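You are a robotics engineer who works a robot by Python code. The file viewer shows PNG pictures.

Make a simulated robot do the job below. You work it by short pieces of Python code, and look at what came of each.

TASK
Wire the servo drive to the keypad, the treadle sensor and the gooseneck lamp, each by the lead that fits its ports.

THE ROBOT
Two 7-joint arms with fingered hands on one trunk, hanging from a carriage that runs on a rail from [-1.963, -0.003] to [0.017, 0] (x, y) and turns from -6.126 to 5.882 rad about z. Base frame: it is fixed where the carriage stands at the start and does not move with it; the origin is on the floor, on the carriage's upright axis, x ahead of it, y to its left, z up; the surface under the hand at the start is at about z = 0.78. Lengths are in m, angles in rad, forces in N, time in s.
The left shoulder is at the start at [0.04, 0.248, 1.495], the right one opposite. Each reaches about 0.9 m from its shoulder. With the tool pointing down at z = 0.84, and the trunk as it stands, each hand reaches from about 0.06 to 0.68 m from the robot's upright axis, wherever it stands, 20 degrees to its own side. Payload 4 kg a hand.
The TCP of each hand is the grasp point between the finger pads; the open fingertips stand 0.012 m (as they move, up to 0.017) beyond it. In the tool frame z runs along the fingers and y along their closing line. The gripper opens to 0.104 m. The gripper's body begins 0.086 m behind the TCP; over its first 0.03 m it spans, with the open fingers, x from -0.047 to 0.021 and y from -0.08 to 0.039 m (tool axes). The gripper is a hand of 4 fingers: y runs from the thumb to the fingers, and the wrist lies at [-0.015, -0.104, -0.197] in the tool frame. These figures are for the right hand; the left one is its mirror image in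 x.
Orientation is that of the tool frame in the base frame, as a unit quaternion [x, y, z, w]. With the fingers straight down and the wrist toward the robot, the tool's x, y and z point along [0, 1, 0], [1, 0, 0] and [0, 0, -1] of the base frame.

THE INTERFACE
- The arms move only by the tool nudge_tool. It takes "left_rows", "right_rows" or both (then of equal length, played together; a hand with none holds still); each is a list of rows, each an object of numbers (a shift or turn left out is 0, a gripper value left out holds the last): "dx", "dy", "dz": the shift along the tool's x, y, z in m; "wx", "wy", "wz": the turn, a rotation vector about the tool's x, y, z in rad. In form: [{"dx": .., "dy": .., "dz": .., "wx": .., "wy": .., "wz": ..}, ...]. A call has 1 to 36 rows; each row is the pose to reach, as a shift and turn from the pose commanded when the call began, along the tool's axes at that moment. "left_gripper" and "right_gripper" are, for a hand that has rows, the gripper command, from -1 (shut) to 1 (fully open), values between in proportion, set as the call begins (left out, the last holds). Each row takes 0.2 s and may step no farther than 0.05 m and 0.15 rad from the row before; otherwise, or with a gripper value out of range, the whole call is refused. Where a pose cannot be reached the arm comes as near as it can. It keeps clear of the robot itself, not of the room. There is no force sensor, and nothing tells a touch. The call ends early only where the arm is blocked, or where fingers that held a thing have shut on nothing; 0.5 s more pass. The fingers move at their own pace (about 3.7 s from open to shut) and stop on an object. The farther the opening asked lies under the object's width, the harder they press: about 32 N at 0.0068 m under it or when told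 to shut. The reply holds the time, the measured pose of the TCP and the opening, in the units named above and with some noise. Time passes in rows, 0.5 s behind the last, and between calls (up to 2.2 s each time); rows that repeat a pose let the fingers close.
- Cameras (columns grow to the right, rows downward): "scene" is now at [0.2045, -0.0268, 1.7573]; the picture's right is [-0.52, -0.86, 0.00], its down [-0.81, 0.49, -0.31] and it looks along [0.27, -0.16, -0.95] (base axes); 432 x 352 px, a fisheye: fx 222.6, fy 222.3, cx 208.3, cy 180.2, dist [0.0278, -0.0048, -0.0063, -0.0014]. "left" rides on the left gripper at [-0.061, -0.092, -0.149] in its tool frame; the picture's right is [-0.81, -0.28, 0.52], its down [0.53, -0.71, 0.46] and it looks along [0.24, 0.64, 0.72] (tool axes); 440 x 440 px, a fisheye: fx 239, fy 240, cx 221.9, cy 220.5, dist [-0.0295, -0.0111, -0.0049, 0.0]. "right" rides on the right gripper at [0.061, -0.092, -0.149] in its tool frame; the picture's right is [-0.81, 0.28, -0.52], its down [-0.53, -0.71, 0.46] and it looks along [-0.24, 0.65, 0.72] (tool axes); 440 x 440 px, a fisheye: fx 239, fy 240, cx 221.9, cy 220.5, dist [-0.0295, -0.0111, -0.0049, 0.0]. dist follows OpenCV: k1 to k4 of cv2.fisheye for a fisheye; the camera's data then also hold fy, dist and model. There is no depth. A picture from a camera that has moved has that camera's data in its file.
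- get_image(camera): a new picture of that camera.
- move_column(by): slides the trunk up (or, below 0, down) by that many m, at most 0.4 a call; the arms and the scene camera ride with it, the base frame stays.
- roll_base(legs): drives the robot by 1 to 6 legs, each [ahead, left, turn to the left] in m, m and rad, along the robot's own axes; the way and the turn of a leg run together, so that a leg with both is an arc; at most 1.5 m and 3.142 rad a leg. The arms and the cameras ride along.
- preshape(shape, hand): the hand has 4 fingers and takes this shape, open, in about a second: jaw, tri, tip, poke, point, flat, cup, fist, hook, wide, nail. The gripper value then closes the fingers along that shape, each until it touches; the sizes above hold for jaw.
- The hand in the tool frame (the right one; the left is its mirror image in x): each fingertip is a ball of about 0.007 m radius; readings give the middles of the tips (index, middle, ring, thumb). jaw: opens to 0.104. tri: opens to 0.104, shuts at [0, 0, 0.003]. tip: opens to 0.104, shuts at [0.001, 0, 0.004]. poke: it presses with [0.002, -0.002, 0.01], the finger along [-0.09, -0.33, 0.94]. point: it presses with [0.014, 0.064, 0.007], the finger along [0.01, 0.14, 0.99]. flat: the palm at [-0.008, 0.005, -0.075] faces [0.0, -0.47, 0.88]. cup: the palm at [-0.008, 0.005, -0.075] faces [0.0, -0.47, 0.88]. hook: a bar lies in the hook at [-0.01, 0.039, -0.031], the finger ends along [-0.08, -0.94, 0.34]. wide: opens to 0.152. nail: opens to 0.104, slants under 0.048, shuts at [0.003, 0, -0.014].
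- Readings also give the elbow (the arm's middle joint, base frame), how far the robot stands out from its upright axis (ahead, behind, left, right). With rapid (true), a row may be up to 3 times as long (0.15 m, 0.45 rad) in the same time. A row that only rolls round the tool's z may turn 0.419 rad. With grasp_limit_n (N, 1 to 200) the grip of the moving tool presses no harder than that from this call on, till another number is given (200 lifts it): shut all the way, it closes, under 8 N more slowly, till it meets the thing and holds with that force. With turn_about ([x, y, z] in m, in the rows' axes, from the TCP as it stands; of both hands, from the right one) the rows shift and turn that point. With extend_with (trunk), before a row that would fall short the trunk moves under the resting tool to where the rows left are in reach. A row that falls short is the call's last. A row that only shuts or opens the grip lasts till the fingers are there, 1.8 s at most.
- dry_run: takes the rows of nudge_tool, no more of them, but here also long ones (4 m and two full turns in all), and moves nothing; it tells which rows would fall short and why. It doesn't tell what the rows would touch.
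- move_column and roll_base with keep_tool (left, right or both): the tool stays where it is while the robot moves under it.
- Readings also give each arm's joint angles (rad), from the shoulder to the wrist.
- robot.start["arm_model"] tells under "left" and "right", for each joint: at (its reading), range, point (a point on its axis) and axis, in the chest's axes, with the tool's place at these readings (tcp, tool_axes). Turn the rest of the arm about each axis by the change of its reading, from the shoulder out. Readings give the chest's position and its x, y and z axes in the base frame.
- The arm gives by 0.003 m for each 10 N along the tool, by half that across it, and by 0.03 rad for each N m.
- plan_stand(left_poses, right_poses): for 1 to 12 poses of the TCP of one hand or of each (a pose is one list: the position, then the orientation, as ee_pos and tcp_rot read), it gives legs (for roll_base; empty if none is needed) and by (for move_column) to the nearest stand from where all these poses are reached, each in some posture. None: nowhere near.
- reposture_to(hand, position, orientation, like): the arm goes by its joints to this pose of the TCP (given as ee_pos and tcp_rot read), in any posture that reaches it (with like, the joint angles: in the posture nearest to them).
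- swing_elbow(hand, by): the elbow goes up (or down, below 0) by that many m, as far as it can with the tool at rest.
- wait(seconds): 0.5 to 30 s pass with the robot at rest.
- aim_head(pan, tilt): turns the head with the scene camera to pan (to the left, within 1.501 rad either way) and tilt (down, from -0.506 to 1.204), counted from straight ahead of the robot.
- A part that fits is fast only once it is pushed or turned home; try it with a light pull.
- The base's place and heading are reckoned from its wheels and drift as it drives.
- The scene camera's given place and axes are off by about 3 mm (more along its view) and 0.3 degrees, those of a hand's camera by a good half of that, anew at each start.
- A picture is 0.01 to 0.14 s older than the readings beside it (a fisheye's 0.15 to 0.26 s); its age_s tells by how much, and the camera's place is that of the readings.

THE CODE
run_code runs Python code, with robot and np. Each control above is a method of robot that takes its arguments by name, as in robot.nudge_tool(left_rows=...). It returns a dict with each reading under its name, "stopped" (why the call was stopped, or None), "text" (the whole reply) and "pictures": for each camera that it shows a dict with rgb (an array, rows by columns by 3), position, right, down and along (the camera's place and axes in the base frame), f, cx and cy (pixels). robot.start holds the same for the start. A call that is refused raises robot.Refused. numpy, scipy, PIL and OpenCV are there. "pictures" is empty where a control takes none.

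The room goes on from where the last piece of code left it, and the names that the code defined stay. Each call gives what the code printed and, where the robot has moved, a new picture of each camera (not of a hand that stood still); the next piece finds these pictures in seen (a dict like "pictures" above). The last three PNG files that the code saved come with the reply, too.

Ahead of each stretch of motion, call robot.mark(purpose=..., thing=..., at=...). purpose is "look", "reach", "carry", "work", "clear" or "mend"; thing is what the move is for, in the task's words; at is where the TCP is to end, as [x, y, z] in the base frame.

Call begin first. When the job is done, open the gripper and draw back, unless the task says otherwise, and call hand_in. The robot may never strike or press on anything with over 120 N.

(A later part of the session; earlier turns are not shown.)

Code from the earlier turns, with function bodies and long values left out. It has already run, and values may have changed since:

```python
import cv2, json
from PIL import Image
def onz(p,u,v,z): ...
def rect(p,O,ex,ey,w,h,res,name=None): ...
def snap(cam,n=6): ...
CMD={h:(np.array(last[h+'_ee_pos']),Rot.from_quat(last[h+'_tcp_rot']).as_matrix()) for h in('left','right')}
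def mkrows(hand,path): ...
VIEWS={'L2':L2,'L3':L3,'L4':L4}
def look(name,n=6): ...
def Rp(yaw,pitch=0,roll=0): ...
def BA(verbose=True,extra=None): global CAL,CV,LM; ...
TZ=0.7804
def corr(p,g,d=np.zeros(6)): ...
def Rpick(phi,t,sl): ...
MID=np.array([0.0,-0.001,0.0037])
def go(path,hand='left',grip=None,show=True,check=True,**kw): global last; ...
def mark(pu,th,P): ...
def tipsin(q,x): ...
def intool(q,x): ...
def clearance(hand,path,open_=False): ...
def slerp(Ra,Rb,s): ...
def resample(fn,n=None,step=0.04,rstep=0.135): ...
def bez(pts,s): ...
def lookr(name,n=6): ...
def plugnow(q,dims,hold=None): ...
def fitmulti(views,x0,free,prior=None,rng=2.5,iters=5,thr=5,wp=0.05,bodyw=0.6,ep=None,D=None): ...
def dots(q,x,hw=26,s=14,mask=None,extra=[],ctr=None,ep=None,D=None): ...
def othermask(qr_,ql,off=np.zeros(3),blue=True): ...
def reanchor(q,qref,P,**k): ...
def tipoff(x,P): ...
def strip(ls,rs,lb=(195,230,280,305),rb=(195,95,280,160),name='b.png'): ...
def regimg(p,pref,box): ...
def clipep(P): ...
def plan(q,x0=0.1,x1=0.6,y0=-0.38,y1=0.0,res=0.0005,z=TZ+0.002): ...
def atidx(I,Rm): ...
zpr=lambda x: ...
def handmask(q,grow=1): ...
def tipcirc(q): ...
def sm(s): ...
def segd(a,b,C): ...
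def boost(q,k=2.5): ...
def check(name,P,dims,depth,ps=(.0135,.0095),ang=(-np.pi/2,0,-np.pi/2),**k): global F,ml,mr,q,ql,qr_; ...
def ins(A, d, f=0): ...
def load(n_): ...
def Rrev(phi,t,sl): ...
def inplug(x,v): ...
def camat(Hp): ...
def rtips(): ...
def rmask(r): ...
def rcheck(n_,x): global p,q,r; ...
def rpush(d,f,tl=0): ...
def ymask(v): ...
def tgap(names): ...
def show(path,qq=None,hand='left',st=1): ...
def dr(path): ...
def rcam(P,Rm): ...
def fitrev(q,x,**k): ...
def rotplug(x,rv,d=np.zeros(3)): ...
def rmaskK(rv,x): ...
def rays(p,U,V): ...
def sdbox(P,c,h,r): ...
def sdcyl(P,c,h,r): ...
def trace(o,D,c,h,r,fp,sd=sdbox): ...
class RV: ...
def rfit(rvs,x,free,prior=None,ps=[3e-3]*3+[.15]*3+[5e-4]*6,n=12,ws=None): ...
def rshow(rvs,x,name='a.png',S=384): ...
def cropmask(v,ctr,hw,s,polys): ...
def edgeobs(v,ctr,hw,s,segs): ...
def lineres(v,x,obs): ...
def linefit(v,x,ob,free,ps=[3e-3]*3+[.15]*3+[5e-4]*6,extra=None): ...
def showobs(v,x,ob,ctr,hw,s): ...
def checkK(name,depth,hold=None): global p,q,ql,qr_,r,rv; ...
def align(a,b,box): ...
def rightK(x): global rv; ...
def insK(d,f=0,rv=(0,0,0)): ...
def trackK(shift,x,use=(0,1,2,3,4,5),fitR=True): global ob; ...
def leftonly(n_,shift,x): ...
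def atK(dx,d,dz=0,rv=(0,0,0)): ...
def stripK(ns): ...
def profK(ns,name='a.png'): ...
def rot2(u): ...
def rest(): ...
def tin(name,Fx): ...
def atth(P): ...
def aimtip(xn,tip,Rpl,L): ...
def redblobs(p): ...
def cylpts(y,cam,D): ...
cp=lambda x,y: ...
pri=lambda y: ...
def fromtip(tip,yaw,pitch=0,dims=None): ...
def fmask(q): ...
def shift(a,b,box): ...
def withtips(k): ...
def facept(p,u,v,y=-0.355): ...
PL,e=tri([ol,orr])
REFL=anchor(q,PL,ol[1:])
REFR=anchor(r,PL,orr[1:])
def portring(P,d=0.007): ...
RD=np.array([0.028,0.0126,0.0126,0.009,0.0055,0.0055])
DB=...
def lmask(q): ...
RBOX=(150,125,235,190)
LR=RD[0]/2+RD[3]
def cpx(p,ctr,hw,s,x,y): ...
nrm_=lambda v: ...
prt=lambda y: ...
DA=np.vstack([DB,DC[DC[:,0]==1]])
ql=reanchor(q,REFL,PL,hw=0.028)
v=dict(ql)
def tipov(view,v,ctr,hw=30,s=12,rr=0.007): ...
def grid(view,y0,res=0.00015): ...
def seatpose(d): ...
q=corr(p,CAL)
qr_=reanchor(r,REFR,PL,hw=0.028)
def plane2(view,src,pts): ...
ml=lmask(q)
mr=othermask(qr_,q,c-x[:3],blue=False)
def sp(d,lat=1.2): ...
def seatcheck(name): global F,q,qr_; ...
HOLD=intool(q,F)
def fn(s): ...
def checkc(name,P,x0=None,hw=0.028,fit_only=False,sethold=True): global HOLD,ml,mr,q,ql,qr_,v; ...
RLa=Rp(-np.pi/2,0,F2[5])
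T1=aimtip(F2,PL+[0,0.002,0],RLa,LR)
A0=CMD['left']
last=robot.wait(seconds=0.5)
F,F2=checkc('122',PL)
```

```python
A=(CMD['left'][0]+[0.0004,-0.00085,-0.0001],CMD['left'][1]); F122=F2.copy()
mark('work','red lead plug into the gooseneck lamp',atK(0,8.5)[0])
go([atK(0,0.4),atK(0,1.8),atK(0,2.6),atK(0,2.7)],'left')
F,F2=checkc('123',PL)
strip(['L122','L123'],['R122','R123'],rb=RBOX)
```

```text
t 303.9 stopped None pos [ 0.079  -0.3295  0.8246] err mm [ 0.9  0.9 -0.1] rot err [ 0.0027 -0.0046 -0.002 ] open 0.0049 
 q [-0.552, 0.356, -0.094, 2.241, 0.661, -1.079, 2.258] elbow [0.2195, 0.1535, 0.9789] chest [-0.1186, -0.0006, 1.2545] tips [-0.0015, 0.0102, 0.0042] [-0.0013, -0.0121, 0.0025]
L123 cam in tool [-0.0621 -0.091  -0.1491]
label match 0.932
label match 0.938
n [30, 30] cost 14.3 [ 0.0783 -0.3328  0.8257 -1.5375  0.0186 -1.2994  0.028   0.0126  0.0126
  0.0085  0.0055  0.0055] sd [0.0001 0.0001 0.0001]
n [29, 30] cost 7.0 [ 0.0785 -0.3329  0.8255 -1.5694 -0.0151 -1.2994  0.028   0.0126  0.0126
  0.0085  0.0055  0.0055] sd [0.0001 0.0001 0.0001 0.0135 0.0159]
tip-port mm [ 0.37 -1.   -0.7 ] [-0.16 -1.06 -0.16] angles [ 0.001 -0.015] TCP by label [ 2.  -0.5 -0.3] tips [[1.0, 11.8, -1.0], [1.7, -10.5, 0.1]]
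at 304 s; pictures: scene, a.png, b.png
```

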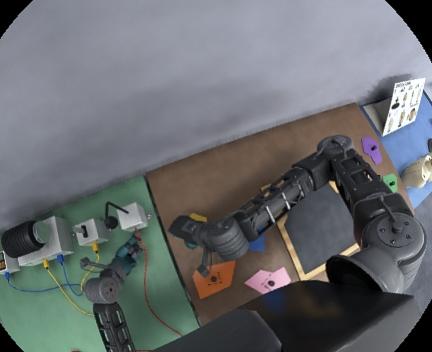

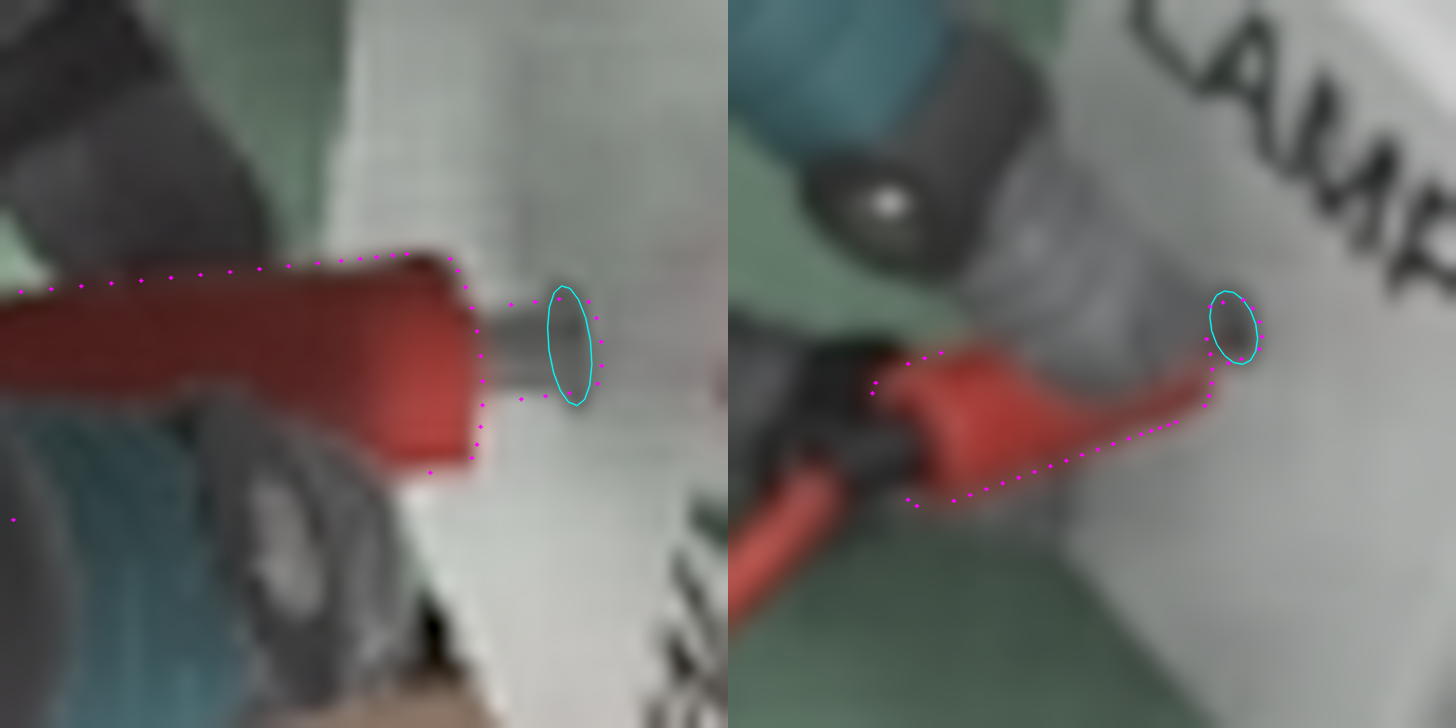

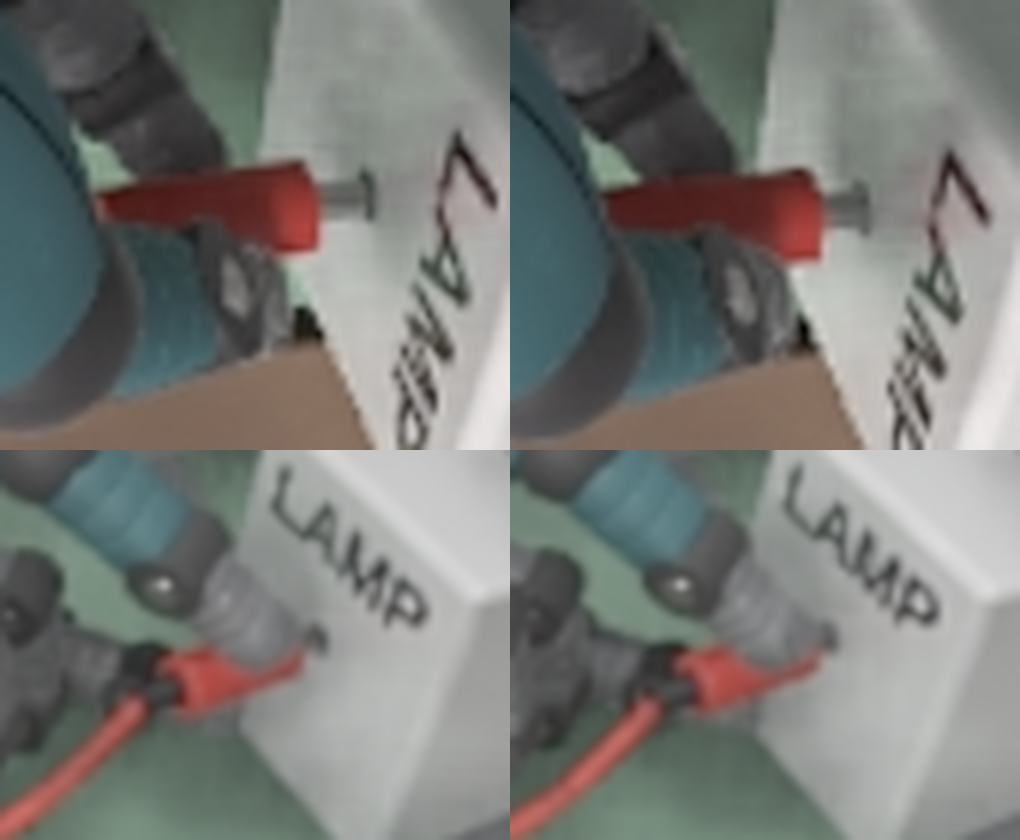

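```python
go([atK(-0.2,4.2,0.3),atK(-0.4,5.8,0.6),atK(-0.5,6.8,0.8),atK(-0.5,7,0.8)],'left')
F,F2=checkc('124',PL,np.r_[PL+[0,LR-0.003,0],-np.pi/2,0,-1.3,RD])
strip(['L122','L123','L124'],['R122','R123','R124'],rb=RBOX)
```

```text
t 304.8 stopped None pos [ 0.0797 -0.3323  0.8243] err mm [ 2.1  2.4 -1.2] rot err [ 0.0073 -0.0051 -0.0033] open 0.0042 
 q [-0.541, 0.354, -0.096, 2.236, 0.66, -1.089, 2.264] elbow [0.218, 0.1486, 0.9772] chest [-0.1189, 0.0008, 1.2559] tips [-0.0016, 0.0106, 0.0056] [-0.0008, -0.0108, 0.0033]
L124 cam in tool [-0.0606 -0.092  -0.1497]
label match 0.915
label match 0.973
n [28, 29] cost 5.5 [ 0.0783 -0.3339  0.8253 -1.5708  0.     -1.3     0.028   0.0126  0.0126
  0.0085  0.0055  0.0055] sd [0.0001 0.0001 0.0001]
n [28, 27] cost 4.0 [ 0.0784 -0.3339  0.8253 -1.5515 -0.0261 -1.3     0.028   0.0126  0.0126
  0.0085  0.0055  0.0055] sd [0.0001 0.0001 0.0001 0.0137 0.0163]
tip-port mm [-0.34 -2.09 -0.7 ] [ 0.12 -2.1  -0.11] angles [ 0.019 -0.026] TCP by label [ 2.3  2.6 -0.7] tips [[2.0, 11.8, -2.0], [2.0, -9.7, -0.7]]
at 305 s; pictures: scene, a.png, b.png
```

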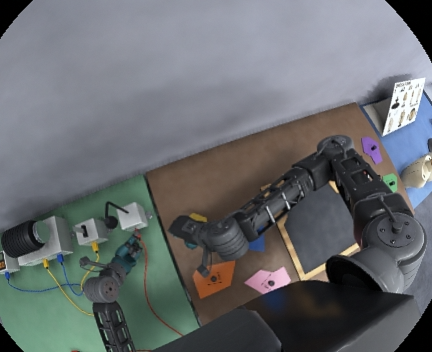

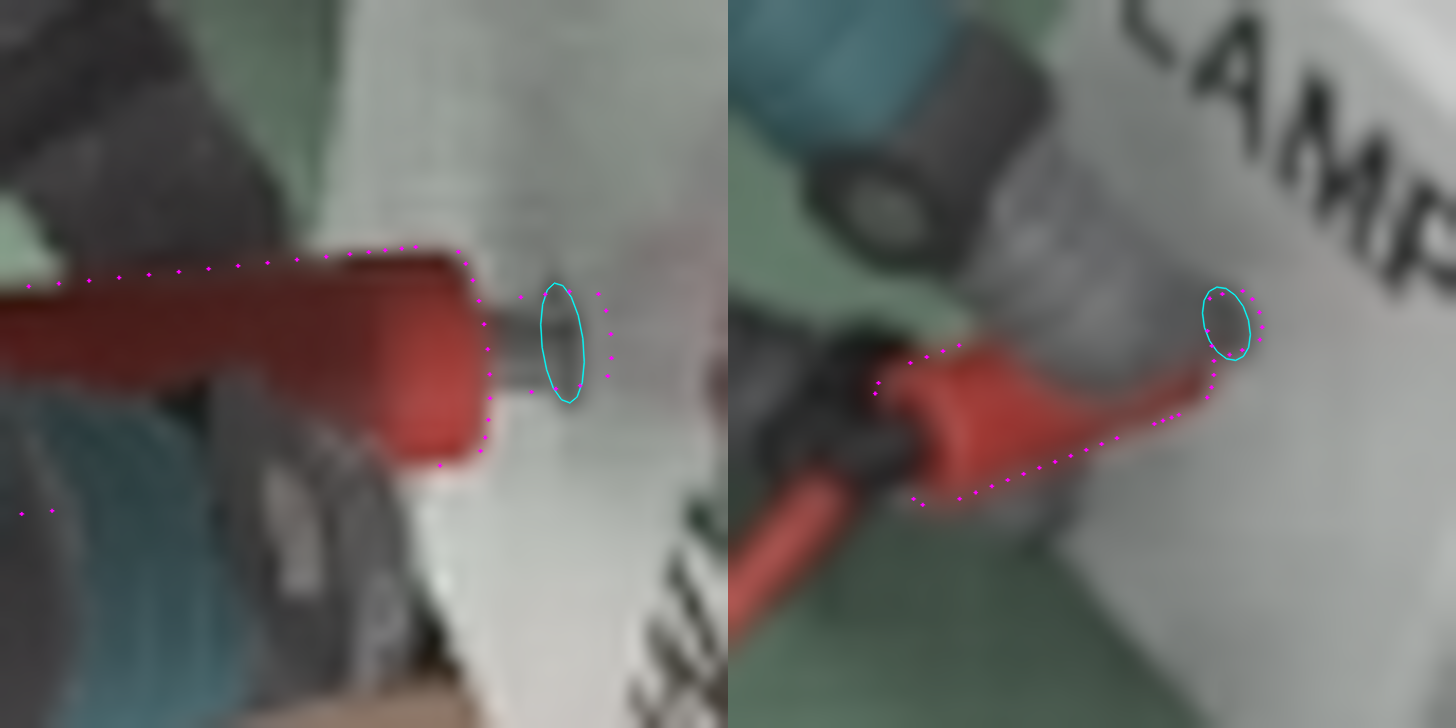

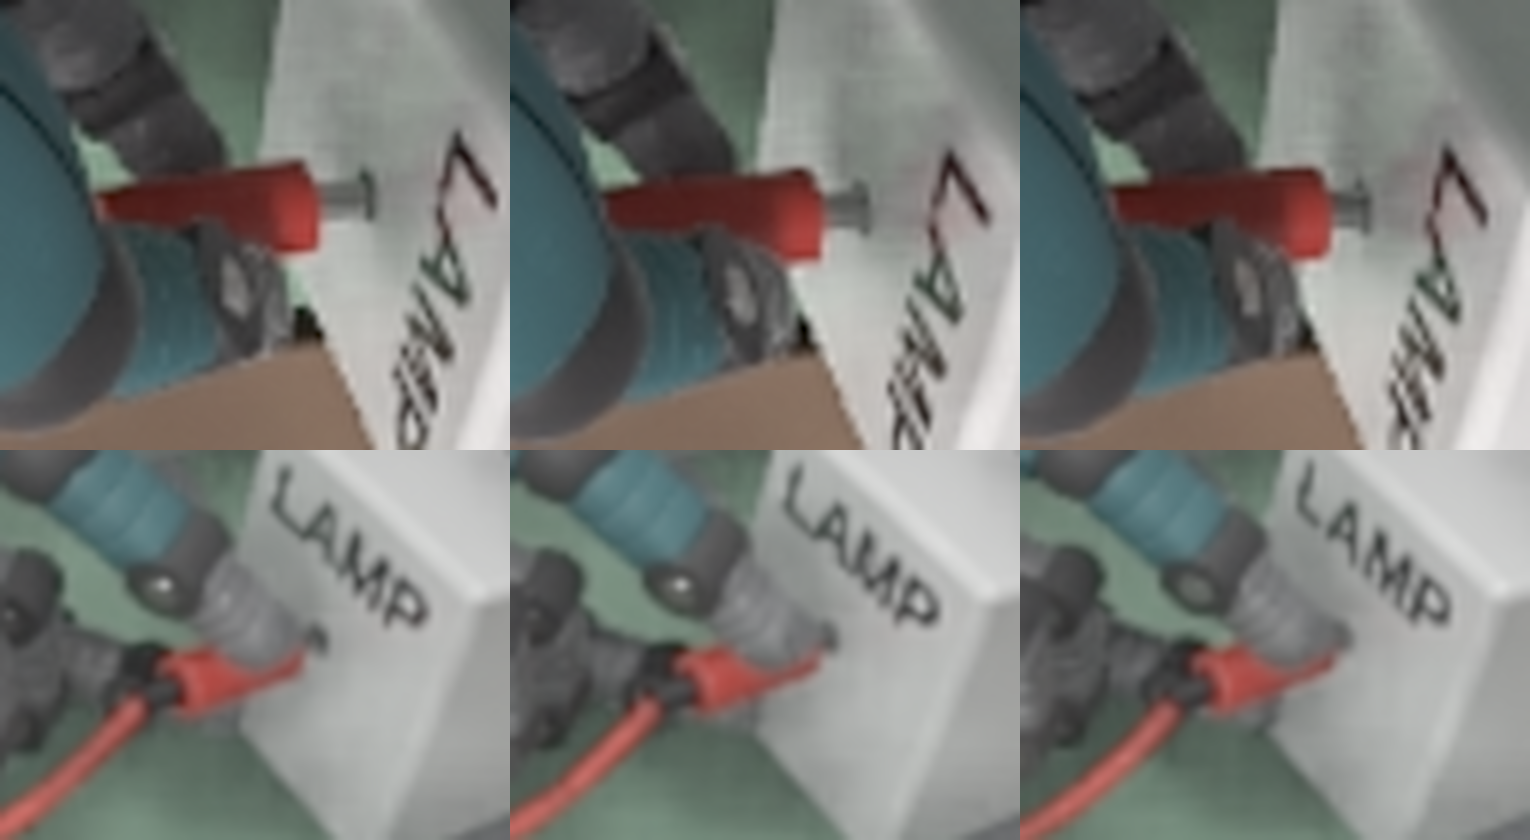

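```python
go([atK(-0.5,8,1.0),atK(-0.6,9.5,1.2,(0.005,0,0.03)),atK(-0.8,11,1.4,(0.01,0,-0.03)),atK(-0.9,12,1.5,(0.012,0,0)),atK(-0.9,12.2,1.5,(0.012,0,0))],'left',grip=-1,grasp_limit_n=21)
F,F2=checkc('125',PL,np.r_[PL+[0,LR-0.004,0],-np.pi/2,0,-1.3,RD])
strip(['L123','L124','L125'],['R123','R124','R125'],rb=RBOX)
```

```text
t 306.0 stopped None pos [ 0.0788 -0.3348  0.8254] err mm [ 1.6  5.1 -0.9] rot err [ 0.009  -0.002  -0.0014] open 0.0041 
 q [-0.518, 0.353, -0.099, 2.231, 0.66, -1.115, 2.278] elbow [0.2202, 0.1437, 0.9693] chest [-0.1196, 0.0012, 1.2549] tips [-0.0009, 0.0105, 0.0038] [0.0003, -0.0113, 0.0028]
L125 cam in tool [-0.0619 -0.0913 -0.1488]
label match 0.835
label match 0.925
n [29, 20] cost 7.4 [ 0.0785 -0.3357  0.8264 -1.5708  0.     -1.3     0.028   0.0126  0.0126
  0.0085  0.0055  0.0055] sd [0.0001 0.0001 0.0002]
n [29, 19] cost 6.4 [ 0.0785 -0.3357  0.8265 -1.57    0.0176 -1.3     0.028   0.0126  0.0126
  0.0085  0.0055  0.0055] sd [0.0002 0.0001 0.0002 0.0193 0.0222]
tip-port mm [-0.2  -3.92  0.48] [-0.2  -3.9   0.11] angles [0.001 0.018] TCP by label [ 2.   4.7 -1.1] tips [[2.0, 12.2, -2.0], [2.0, -9.7, -1.9]]
at 306 s; pictures: scene, left, a.png, b.png
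```

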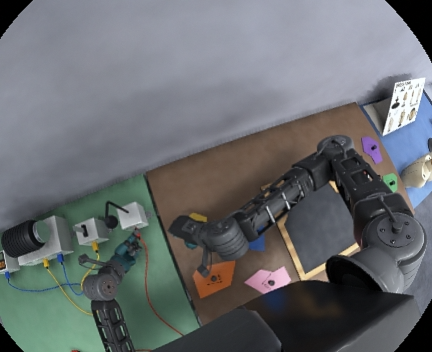

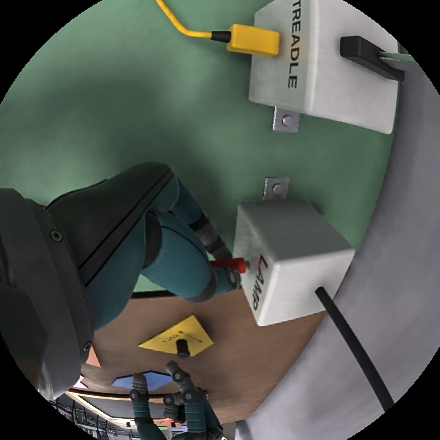

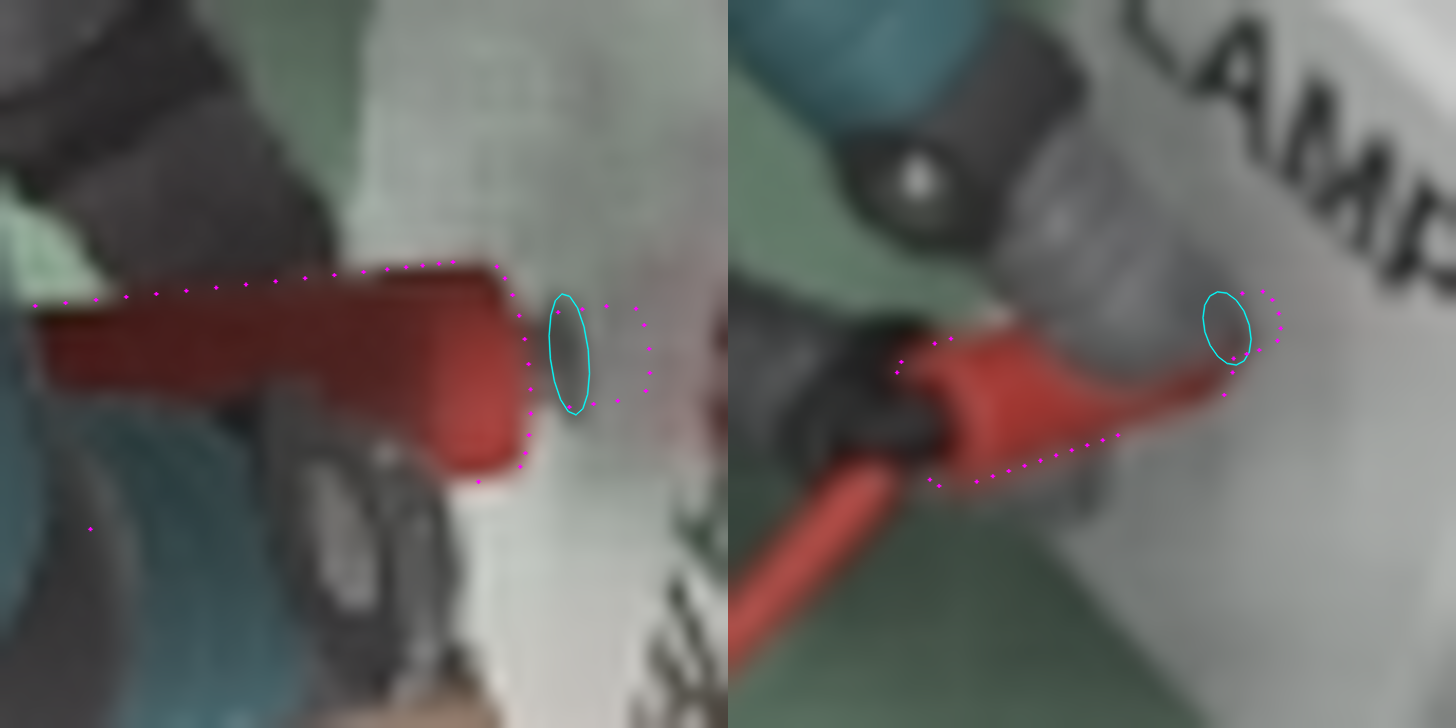

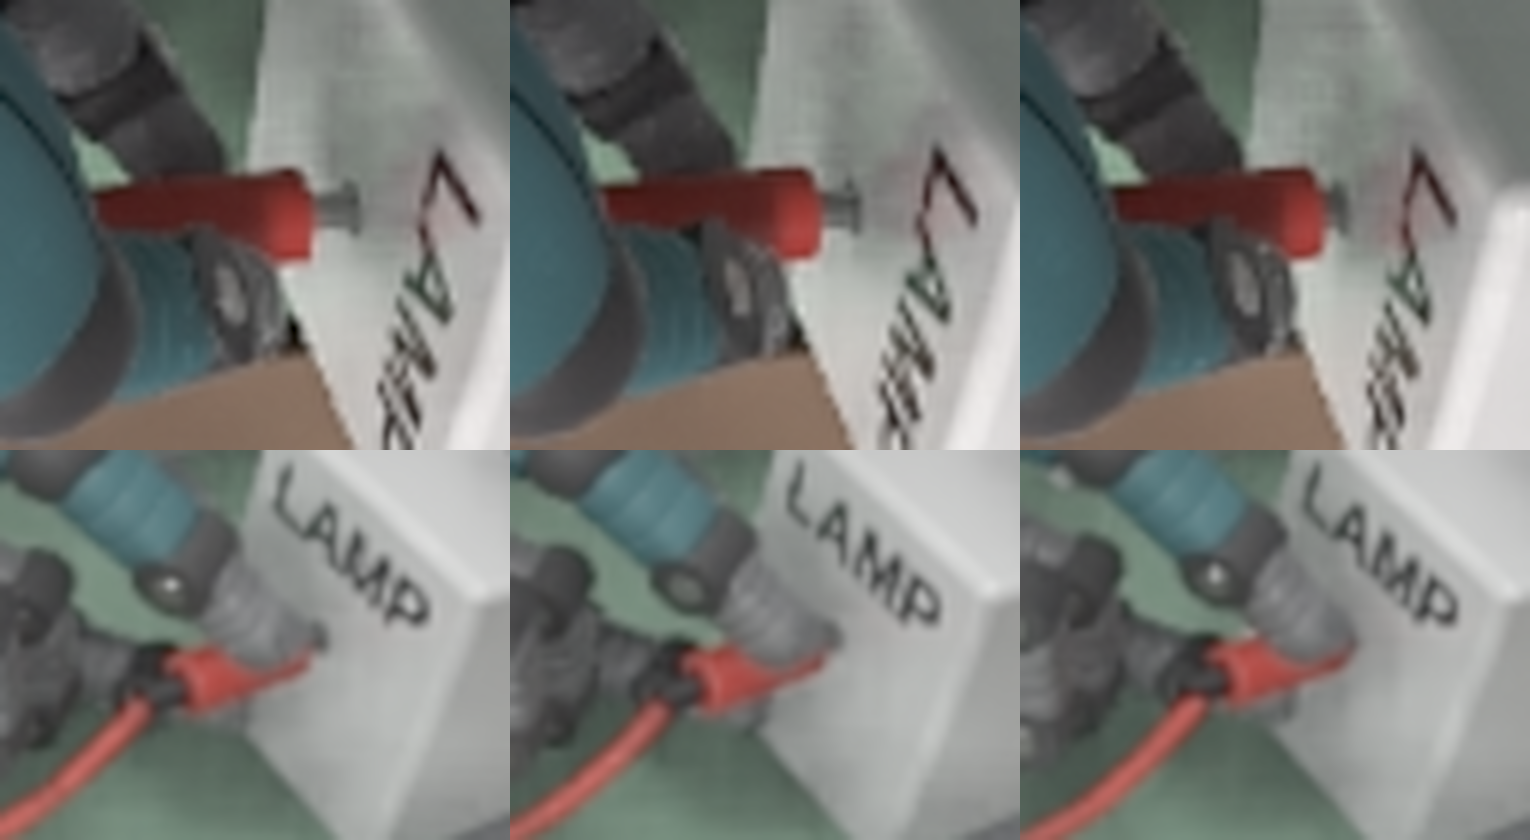

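```python
go([atK(-1.0,13.5,1.6,(0.014,0,0.03)),atK(-1.2,15,1.7,(0.016,0,0.07)),atK(-1.3,16.5,1.7,(0.018,0,0.0)),atK(-1.4,17.8,1.7,(0.02,0,-0.06)),atK(-1.4,18.8,1.7,(0.02,0,-0.01)),atK(-1.4,19,1.7,(0.02,0,0))],'left',grip=-1,grasp_limit_n=24)
F,F2=checkc('126',PL,np.r_[PL+[0,LR-0.0075,0],-np.pi/2,0,-1.3,RD])
strip(['L124','L125','L126'],['R124','R125','R126'],rb=RBOX)
```

```text
t 307.3 stopped None pos [ 0.0792 -0.3392  0.827 ] err mm [2.5 7.5 0.5] rot err [ 0.0088 -0.0002 -0.0079] open 0.0038 
 q [-0.494, 0.349, -0.101, 2.218, 0.667, -1.134, 2.278] elbow [0.2204, 0.137, 0.9706] chest [-0.1186, 0.0013, 1.2552] tips [-0.0009, 0.0105, 0.0038] [0.0003, -0.0113, 0.0028]
L126 cam in tool [-0.061 -0.09  -0.148]
label match 0.732
label match 0.874
n [29, 24] cost 7.3 [ 0.0782 -0.3405  0.8262 -1.5708  0.     -1.3     0.028   0.0126  0.0126
  0.0085  0.0055  0.0055] sd [0.0001 0.0001 0.0001]
n [29, 24] cost 6.3 [ 0.0781 -0.3405  0.8263 -1.5615  0.0146 -1.3     0.028   0.0126  0.0126
  0.0085  0.0055  0.0055] sd [0.0001 0.0001 0.0002 0.0154 0.0182]
tip-port mm [-0.48 -8.71  0.28] [-0.33 -8.72 -0.01] angles [0.009 0.015] TCP by label [ 2.6  6.7 -1. ] tips [[1.8, 11.8, -1.5], [1.9, -10.1, -1.4]]
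at 307 s; pictures: scene, left, a.png, b.png
```

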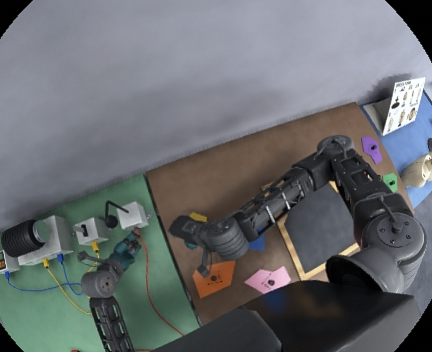

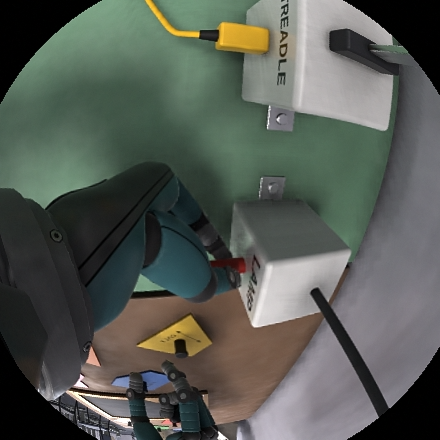

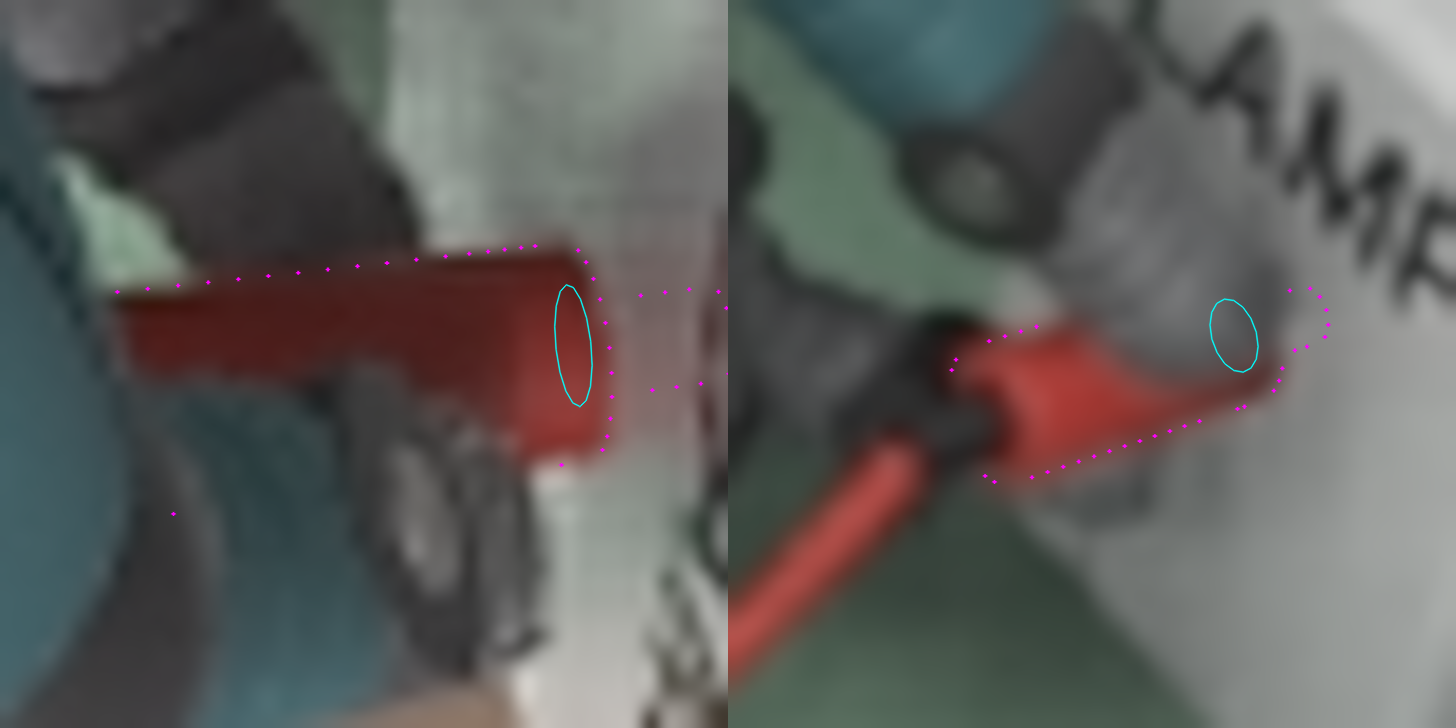

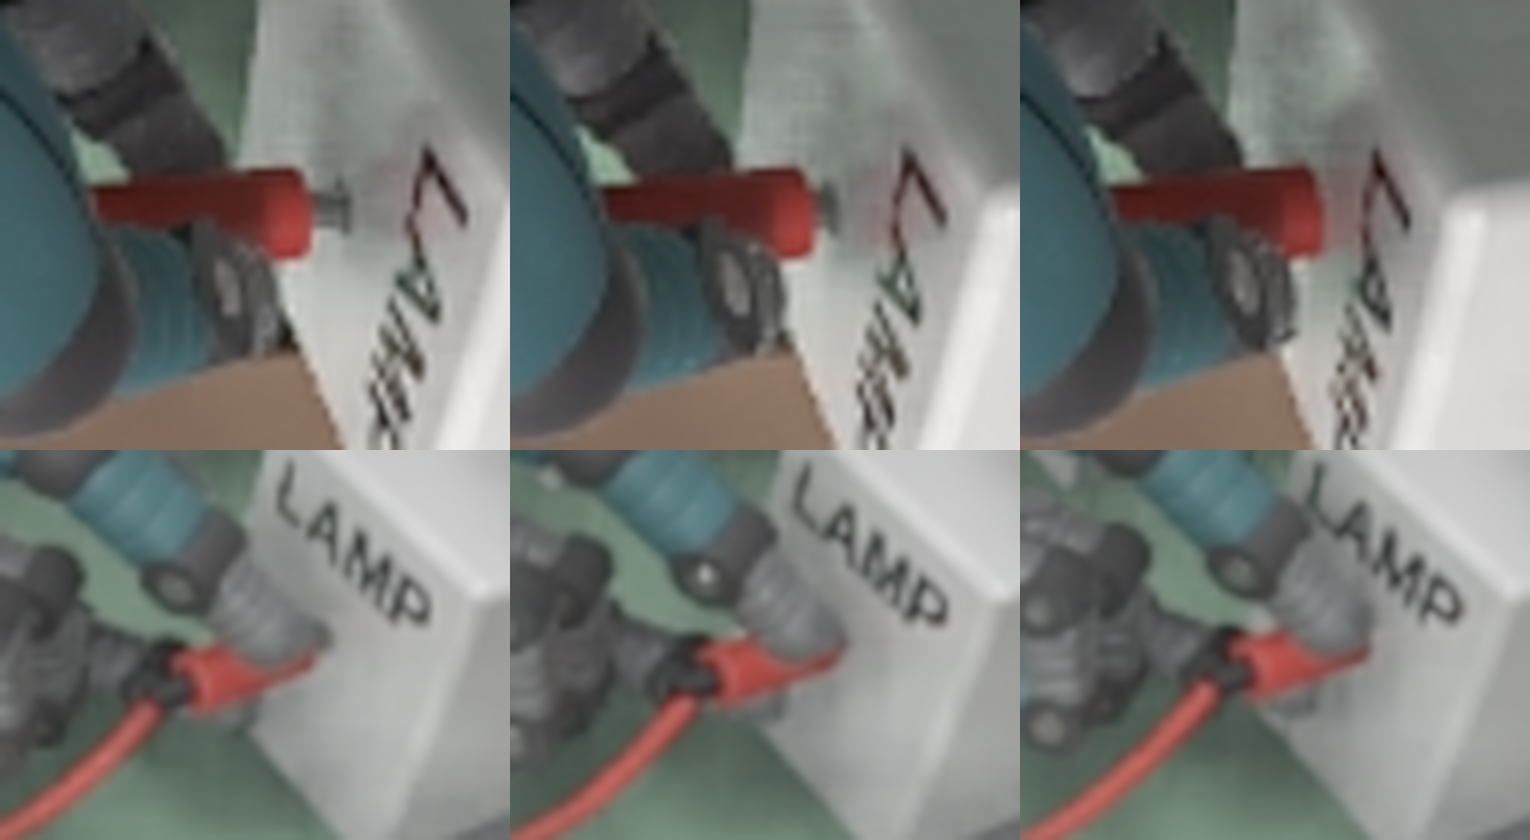

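```python
mark('work','light pull on the red plug in the gooseneck lamp',atK(0,5)[0])
go([atK(-0.8,14,1.0,(0.012,0,0)),atK(0,9.5,0.4,(0.004,0,0)),atK(0.4,5.2,0),atK(0.4,5,0)],'left')
F,F2=checkc('127',PL,np.r_[PL+[0,LR-0.008,0],-np.pi/2,0,-1.3,RD])
strip(['L125','L126','L127'],['R125','R126','R127'],rb=RBOX)
```

```text
t 308.3 stopped None pos [ 0.0787 -0.3371  0.8271] err mm [ 0.2 -4.4  2.4] rot err [0.0041 0.0003 0.0047] open 0.0037 
 q [-0.536, 0.36, -0.101, 2.238, 0.658, -1.086, 2.278] elbow [0.2231, 0.1464, 0.9765] chest [-0.1192, -0.0016, 1.2553] tips [-0.0009, 0.0105, 0.0038] [-0.0051, -0.0105, 0.0028]
L127 cam in tool [-0.0598 -0.091  -0.1488]
label match 0.832
label match 0.918
n [28, 30] cost 9.5 [ 0.0783 -0.3403  0.827  -1.5708  0.     -1.3     0.028   0.0126  0.0126
  0.0085  0.0055  0.0055] sd [0.0001 0.0001 0.0001]
n [25, 31] cost 5.2 [ 0.0782 -0.3403  0.8271 -1.5517  0.048  -1.3     0.028   0.0126  0.0126
  0.0085  0.0055  0.0055] sd [0.0001 0.0001 0.0001 0.0133 0.0158]
tip-port mm [-0.36 -8.49  1.  ] [-0.07 -8.47  0.1 ] angles [0.019 0.048] TCP by label [ 0.5 -4.9  1.6] tips [[0.3, 11.7, -1.8], [3.3, -9.3, 1.7]]
at 308 s; pictures: scene, right, left, a.png, b.png
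```

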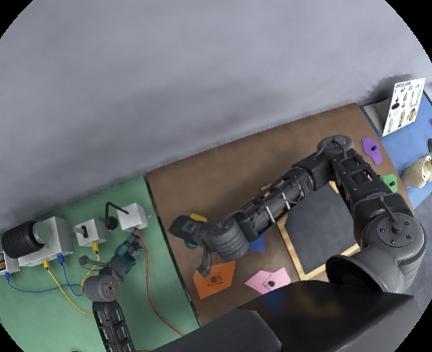

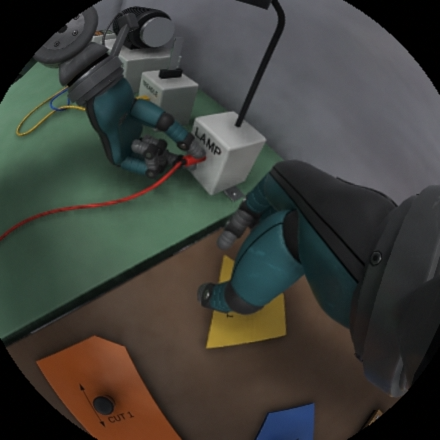

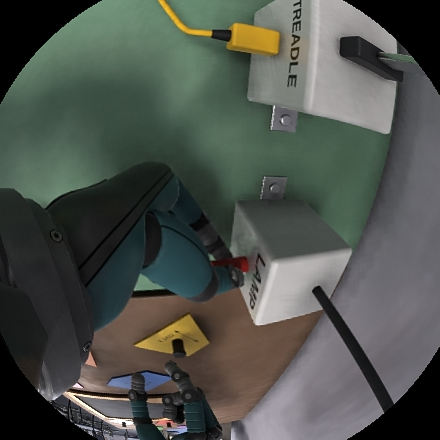

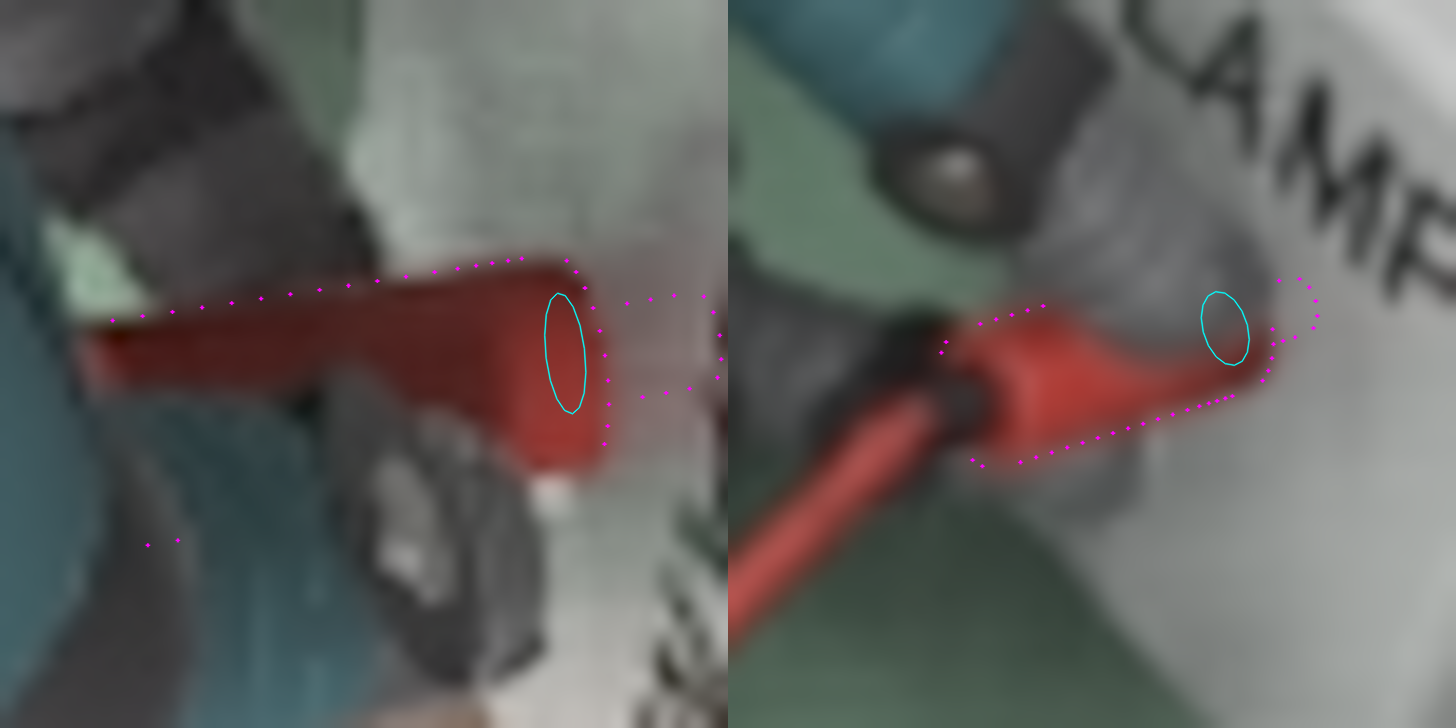

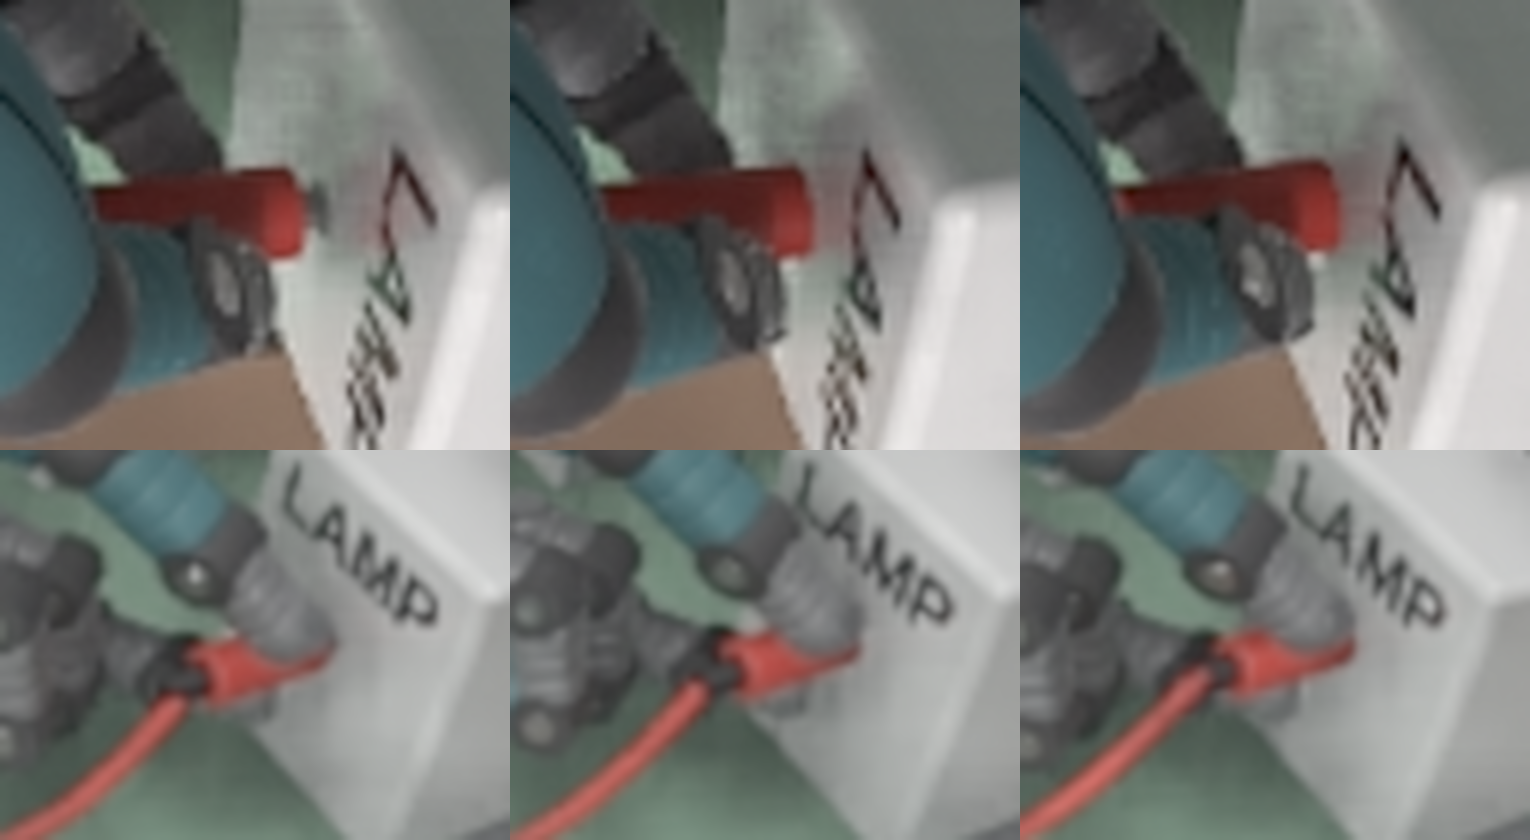

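```python
ims=[]
for k in('L110','L111','L112'):
    vv=corr(VIEWS[k],CAL); rb=redblobs(vv).astype(np.uint8); rb[150:]=0; rb=cv2.morphologyEx(rb,cv2.MORPH_OPEN,np.ones((3,3),np.uint8))
    ys,xs=np.nonzero(rb); print(k,onz(vv,xs.mean(),ys.mean(),TZ+0.006))
ims.append(rect(vv,np.array([0.3,0.1,TZ+0.005]),[1,0,0],[0,-1,0],0.3,0.3,0.0004))
v87=corr(VIEWS['L87'],CAL); im=rect(v87,np.array([0.50,-0.33,0.8655]),[1,0,0],[0,-1,0],0.12,0.12,0.00016).copy()
for x_ in np.arange(0.5,0.621,0.01):
    for y_ in np.arange(0,0.121,0.01): cv2.circle(im,(int((x_-0.5)/0.00016),int(y_/0.00016)),2,(255,255,0),-1)
Image.fromarray(np.hstack([ims[0][:749],im[:749]])).save('a.png')
ps=snap('scene',8); Image.fromarray(rect(ps,np.array([-0.1,0.1,TZ+0.003]),[1,0,0],[0,-1,0],0.9,0.55,0.0008).astype(np.uint8)).save('b.png')
```

```text
L110 [0.5178 0.0225 0.7864]
L111 [0.5189 0.0244 0.7864]
L112 [0.5226 0.0239 0.7864]
at 308 s; pictures: a.png, b.png
```

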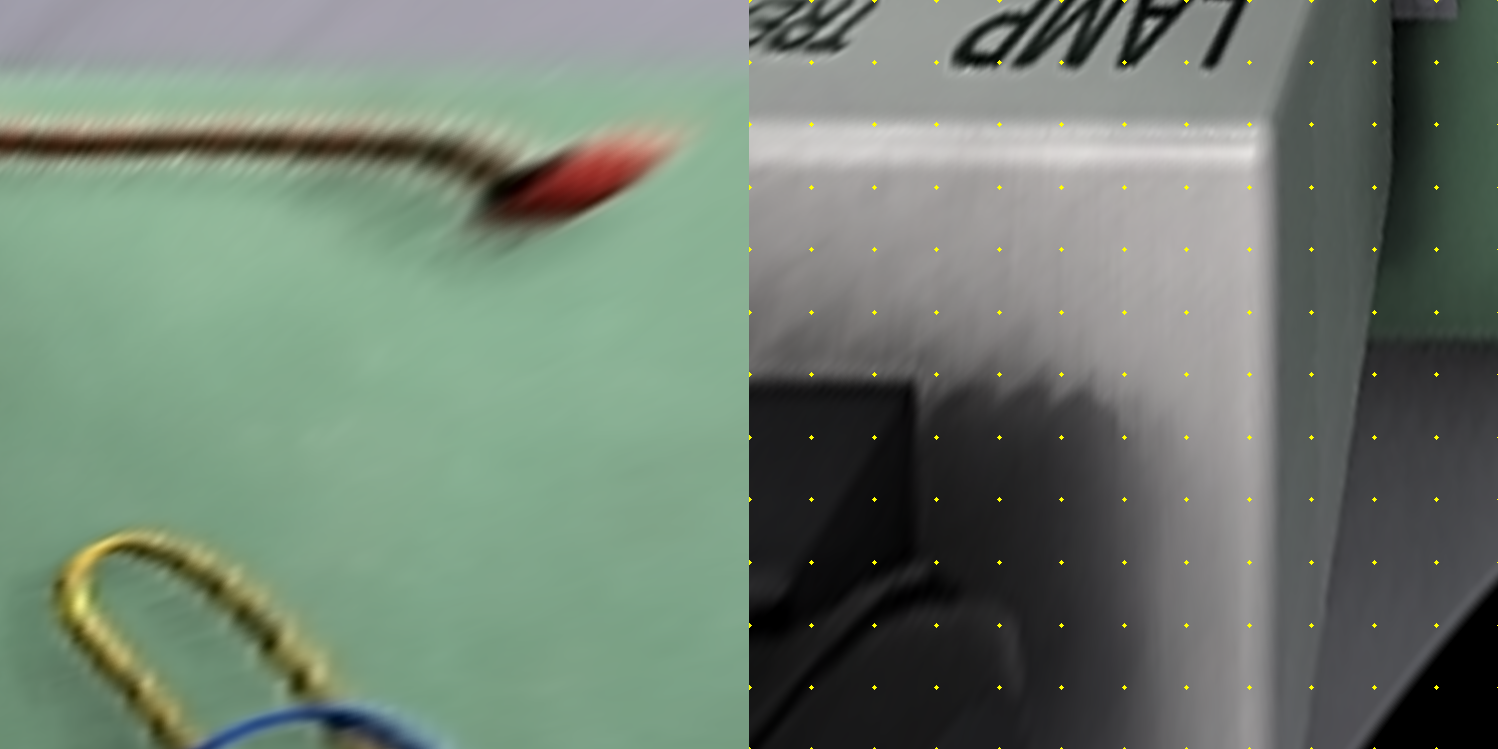

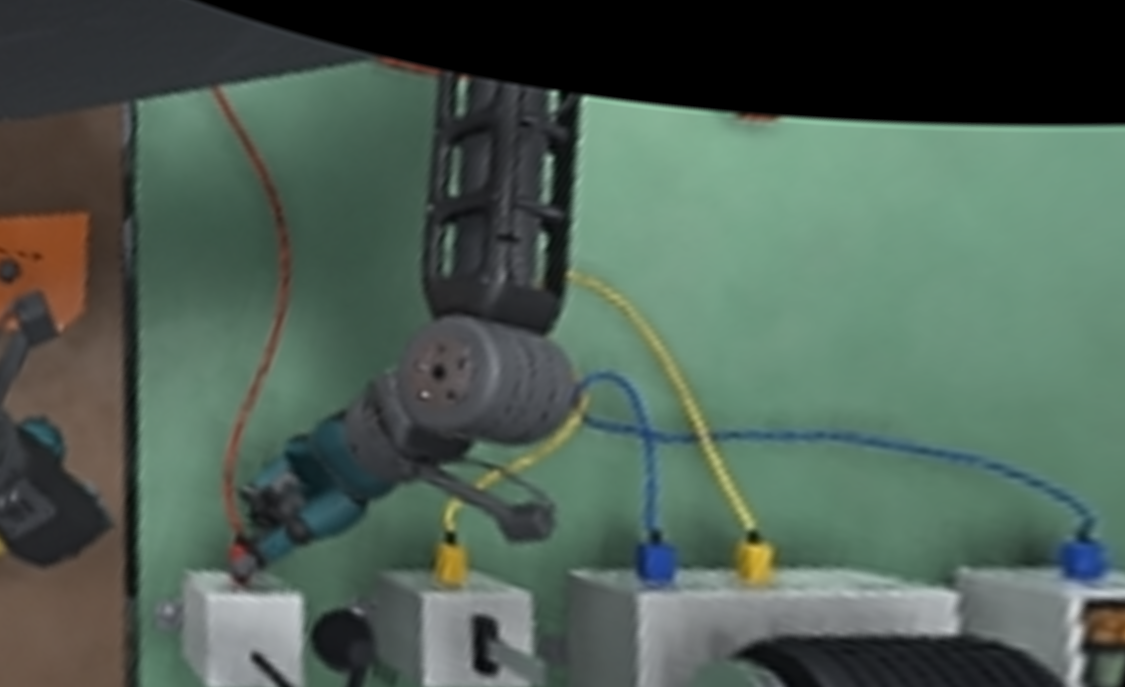

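```python
phi=-0.08; cb=np.array([0.5055,0.0145,TZ+0.0062]); Rb=Rpick(phi,0.70,0.0)
Pb=cb+Rp(phi)@np.array([-0.005,-0.010,0.021])-Rb@MID
B0=atK(0.4,8.3,0.6)
pl1=[B0,(B0[0]+[0.0003,0,0.0003],B0[1]),(B0[0]+[0.002,0.001,0.001],B0[1]),(B0[0]+[0.011,0.005,0.0035],B0[1]),(B0[0]+[0.026,0.012,0.009],B0[1])]
S=pl1[-1]
def fn(s): return (bez([S[0],S[0]+[0.04,0.035,0.06],[0.40,-0.285,0.88],[0.48,-0.22,0.89],Pb+[0.0,-0.09,0.08],Pb],s),slerp(S[1],Rb,sm((s-0.3)/0.68)))
pl2=resample(fn,step=0.042,rstep=0.135)
print(len(pl2),clearance('left',pl2[:-2])); show(pl2,st=2)
print(robot.dry_run(left_rows=mkrows('left',pl1+pl2))['text'][:300])
```

```text
20 {'lamp': 0.034, 'treadle': 0.048, 'table': 0.043}
[ 0.137 -0.31   0.856] [-0.65  0.43  0.12  2.32  0.87 -1.12  2.18] el [0.24 0.18 1.  ] wr [ 0.241 -0.178  1.002] 0.0
[ 0.215 -0.292  0.873] [-0.7   0.45  0.38  2.27  1.12 -1.21  2.01] el [0.25 0.19 1.02] wr [ 0.32  -0.16   1.019] 0.0
[ 0.295 -0.271  0.881] [-0.7   0.45  0.59  2.15  1.28 -1.33  1.85] el [0.26 0.19 1.02] wr [ 0.398 -0.139  1.028] 0.0
[ 0.367 -0.242  0.883] [-0.7   0.43  0.74  2.15  1.17 -1.43  1.91] el [0.26 0.19 1.02] wr [ 0.432 -0.115  1.056] 0.0
[ 0.409 -0.215  0.883] [-0.68  0.37  0.8   2.21  0.92 -1.53  2.04] el [0.24 0.19 1.01] wr [ 0.425 -0.106  1.077] 0.0
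[ 0.438 -0.188  0.881] [-0.62  0.29  0.8   2.28  0.62 -1.65  2.13] el [0.22 0.18 1.  ] wr [ 0.406 -0.107  1.087] 0.0
[ 0.459 -0.16   0.878] [-0.54  0.18  0.77  2.32  0.27 -1.75  2.15] el [0.19 0.15 0.97] wr [ 0.385 -0.116  1.084] 0.0
[ 0.476 -0.127  0.872] [-0.43  0.02  0.74  2.33 -0.15 -1.77  2.1 ] el [0.14 0.12 0.95] wr [ 0.367 -0.126  1.067] 0.0
[ 0.488 -0.088  0.862] [-0.34 -0.16  0.76  2.28 -0.54 -1.66  2.09] el [0.09 0.08 0.94] wr [ 0.355 -0.132  1.035] 0.0
[ 0.496 -0.027  0.835] [-0.32 -0.29  0.83  2.17 -0.81 -1.49  2.22] el [0.05 0.07 0.95] wr [ 0.351 -0.115  0.979] 0.0
[0.497 0.006 0.81 ] [-0.35 -0.33  0.89  2.12 -0.8  -1.38  2.26] el [0.04 0.07 0.95] wr [ 0.351 -0.086  0.951] 0.0
every row is in reach
left fingertips at the last pose, as now bent (base frame): [[0.503, 0.015, 0.81], [0.454, 0.006, 0.852], [0.438, 0.005, 0.846], [0.503, -0.006, 0.813]]
at 308 s; pictures: scene
```

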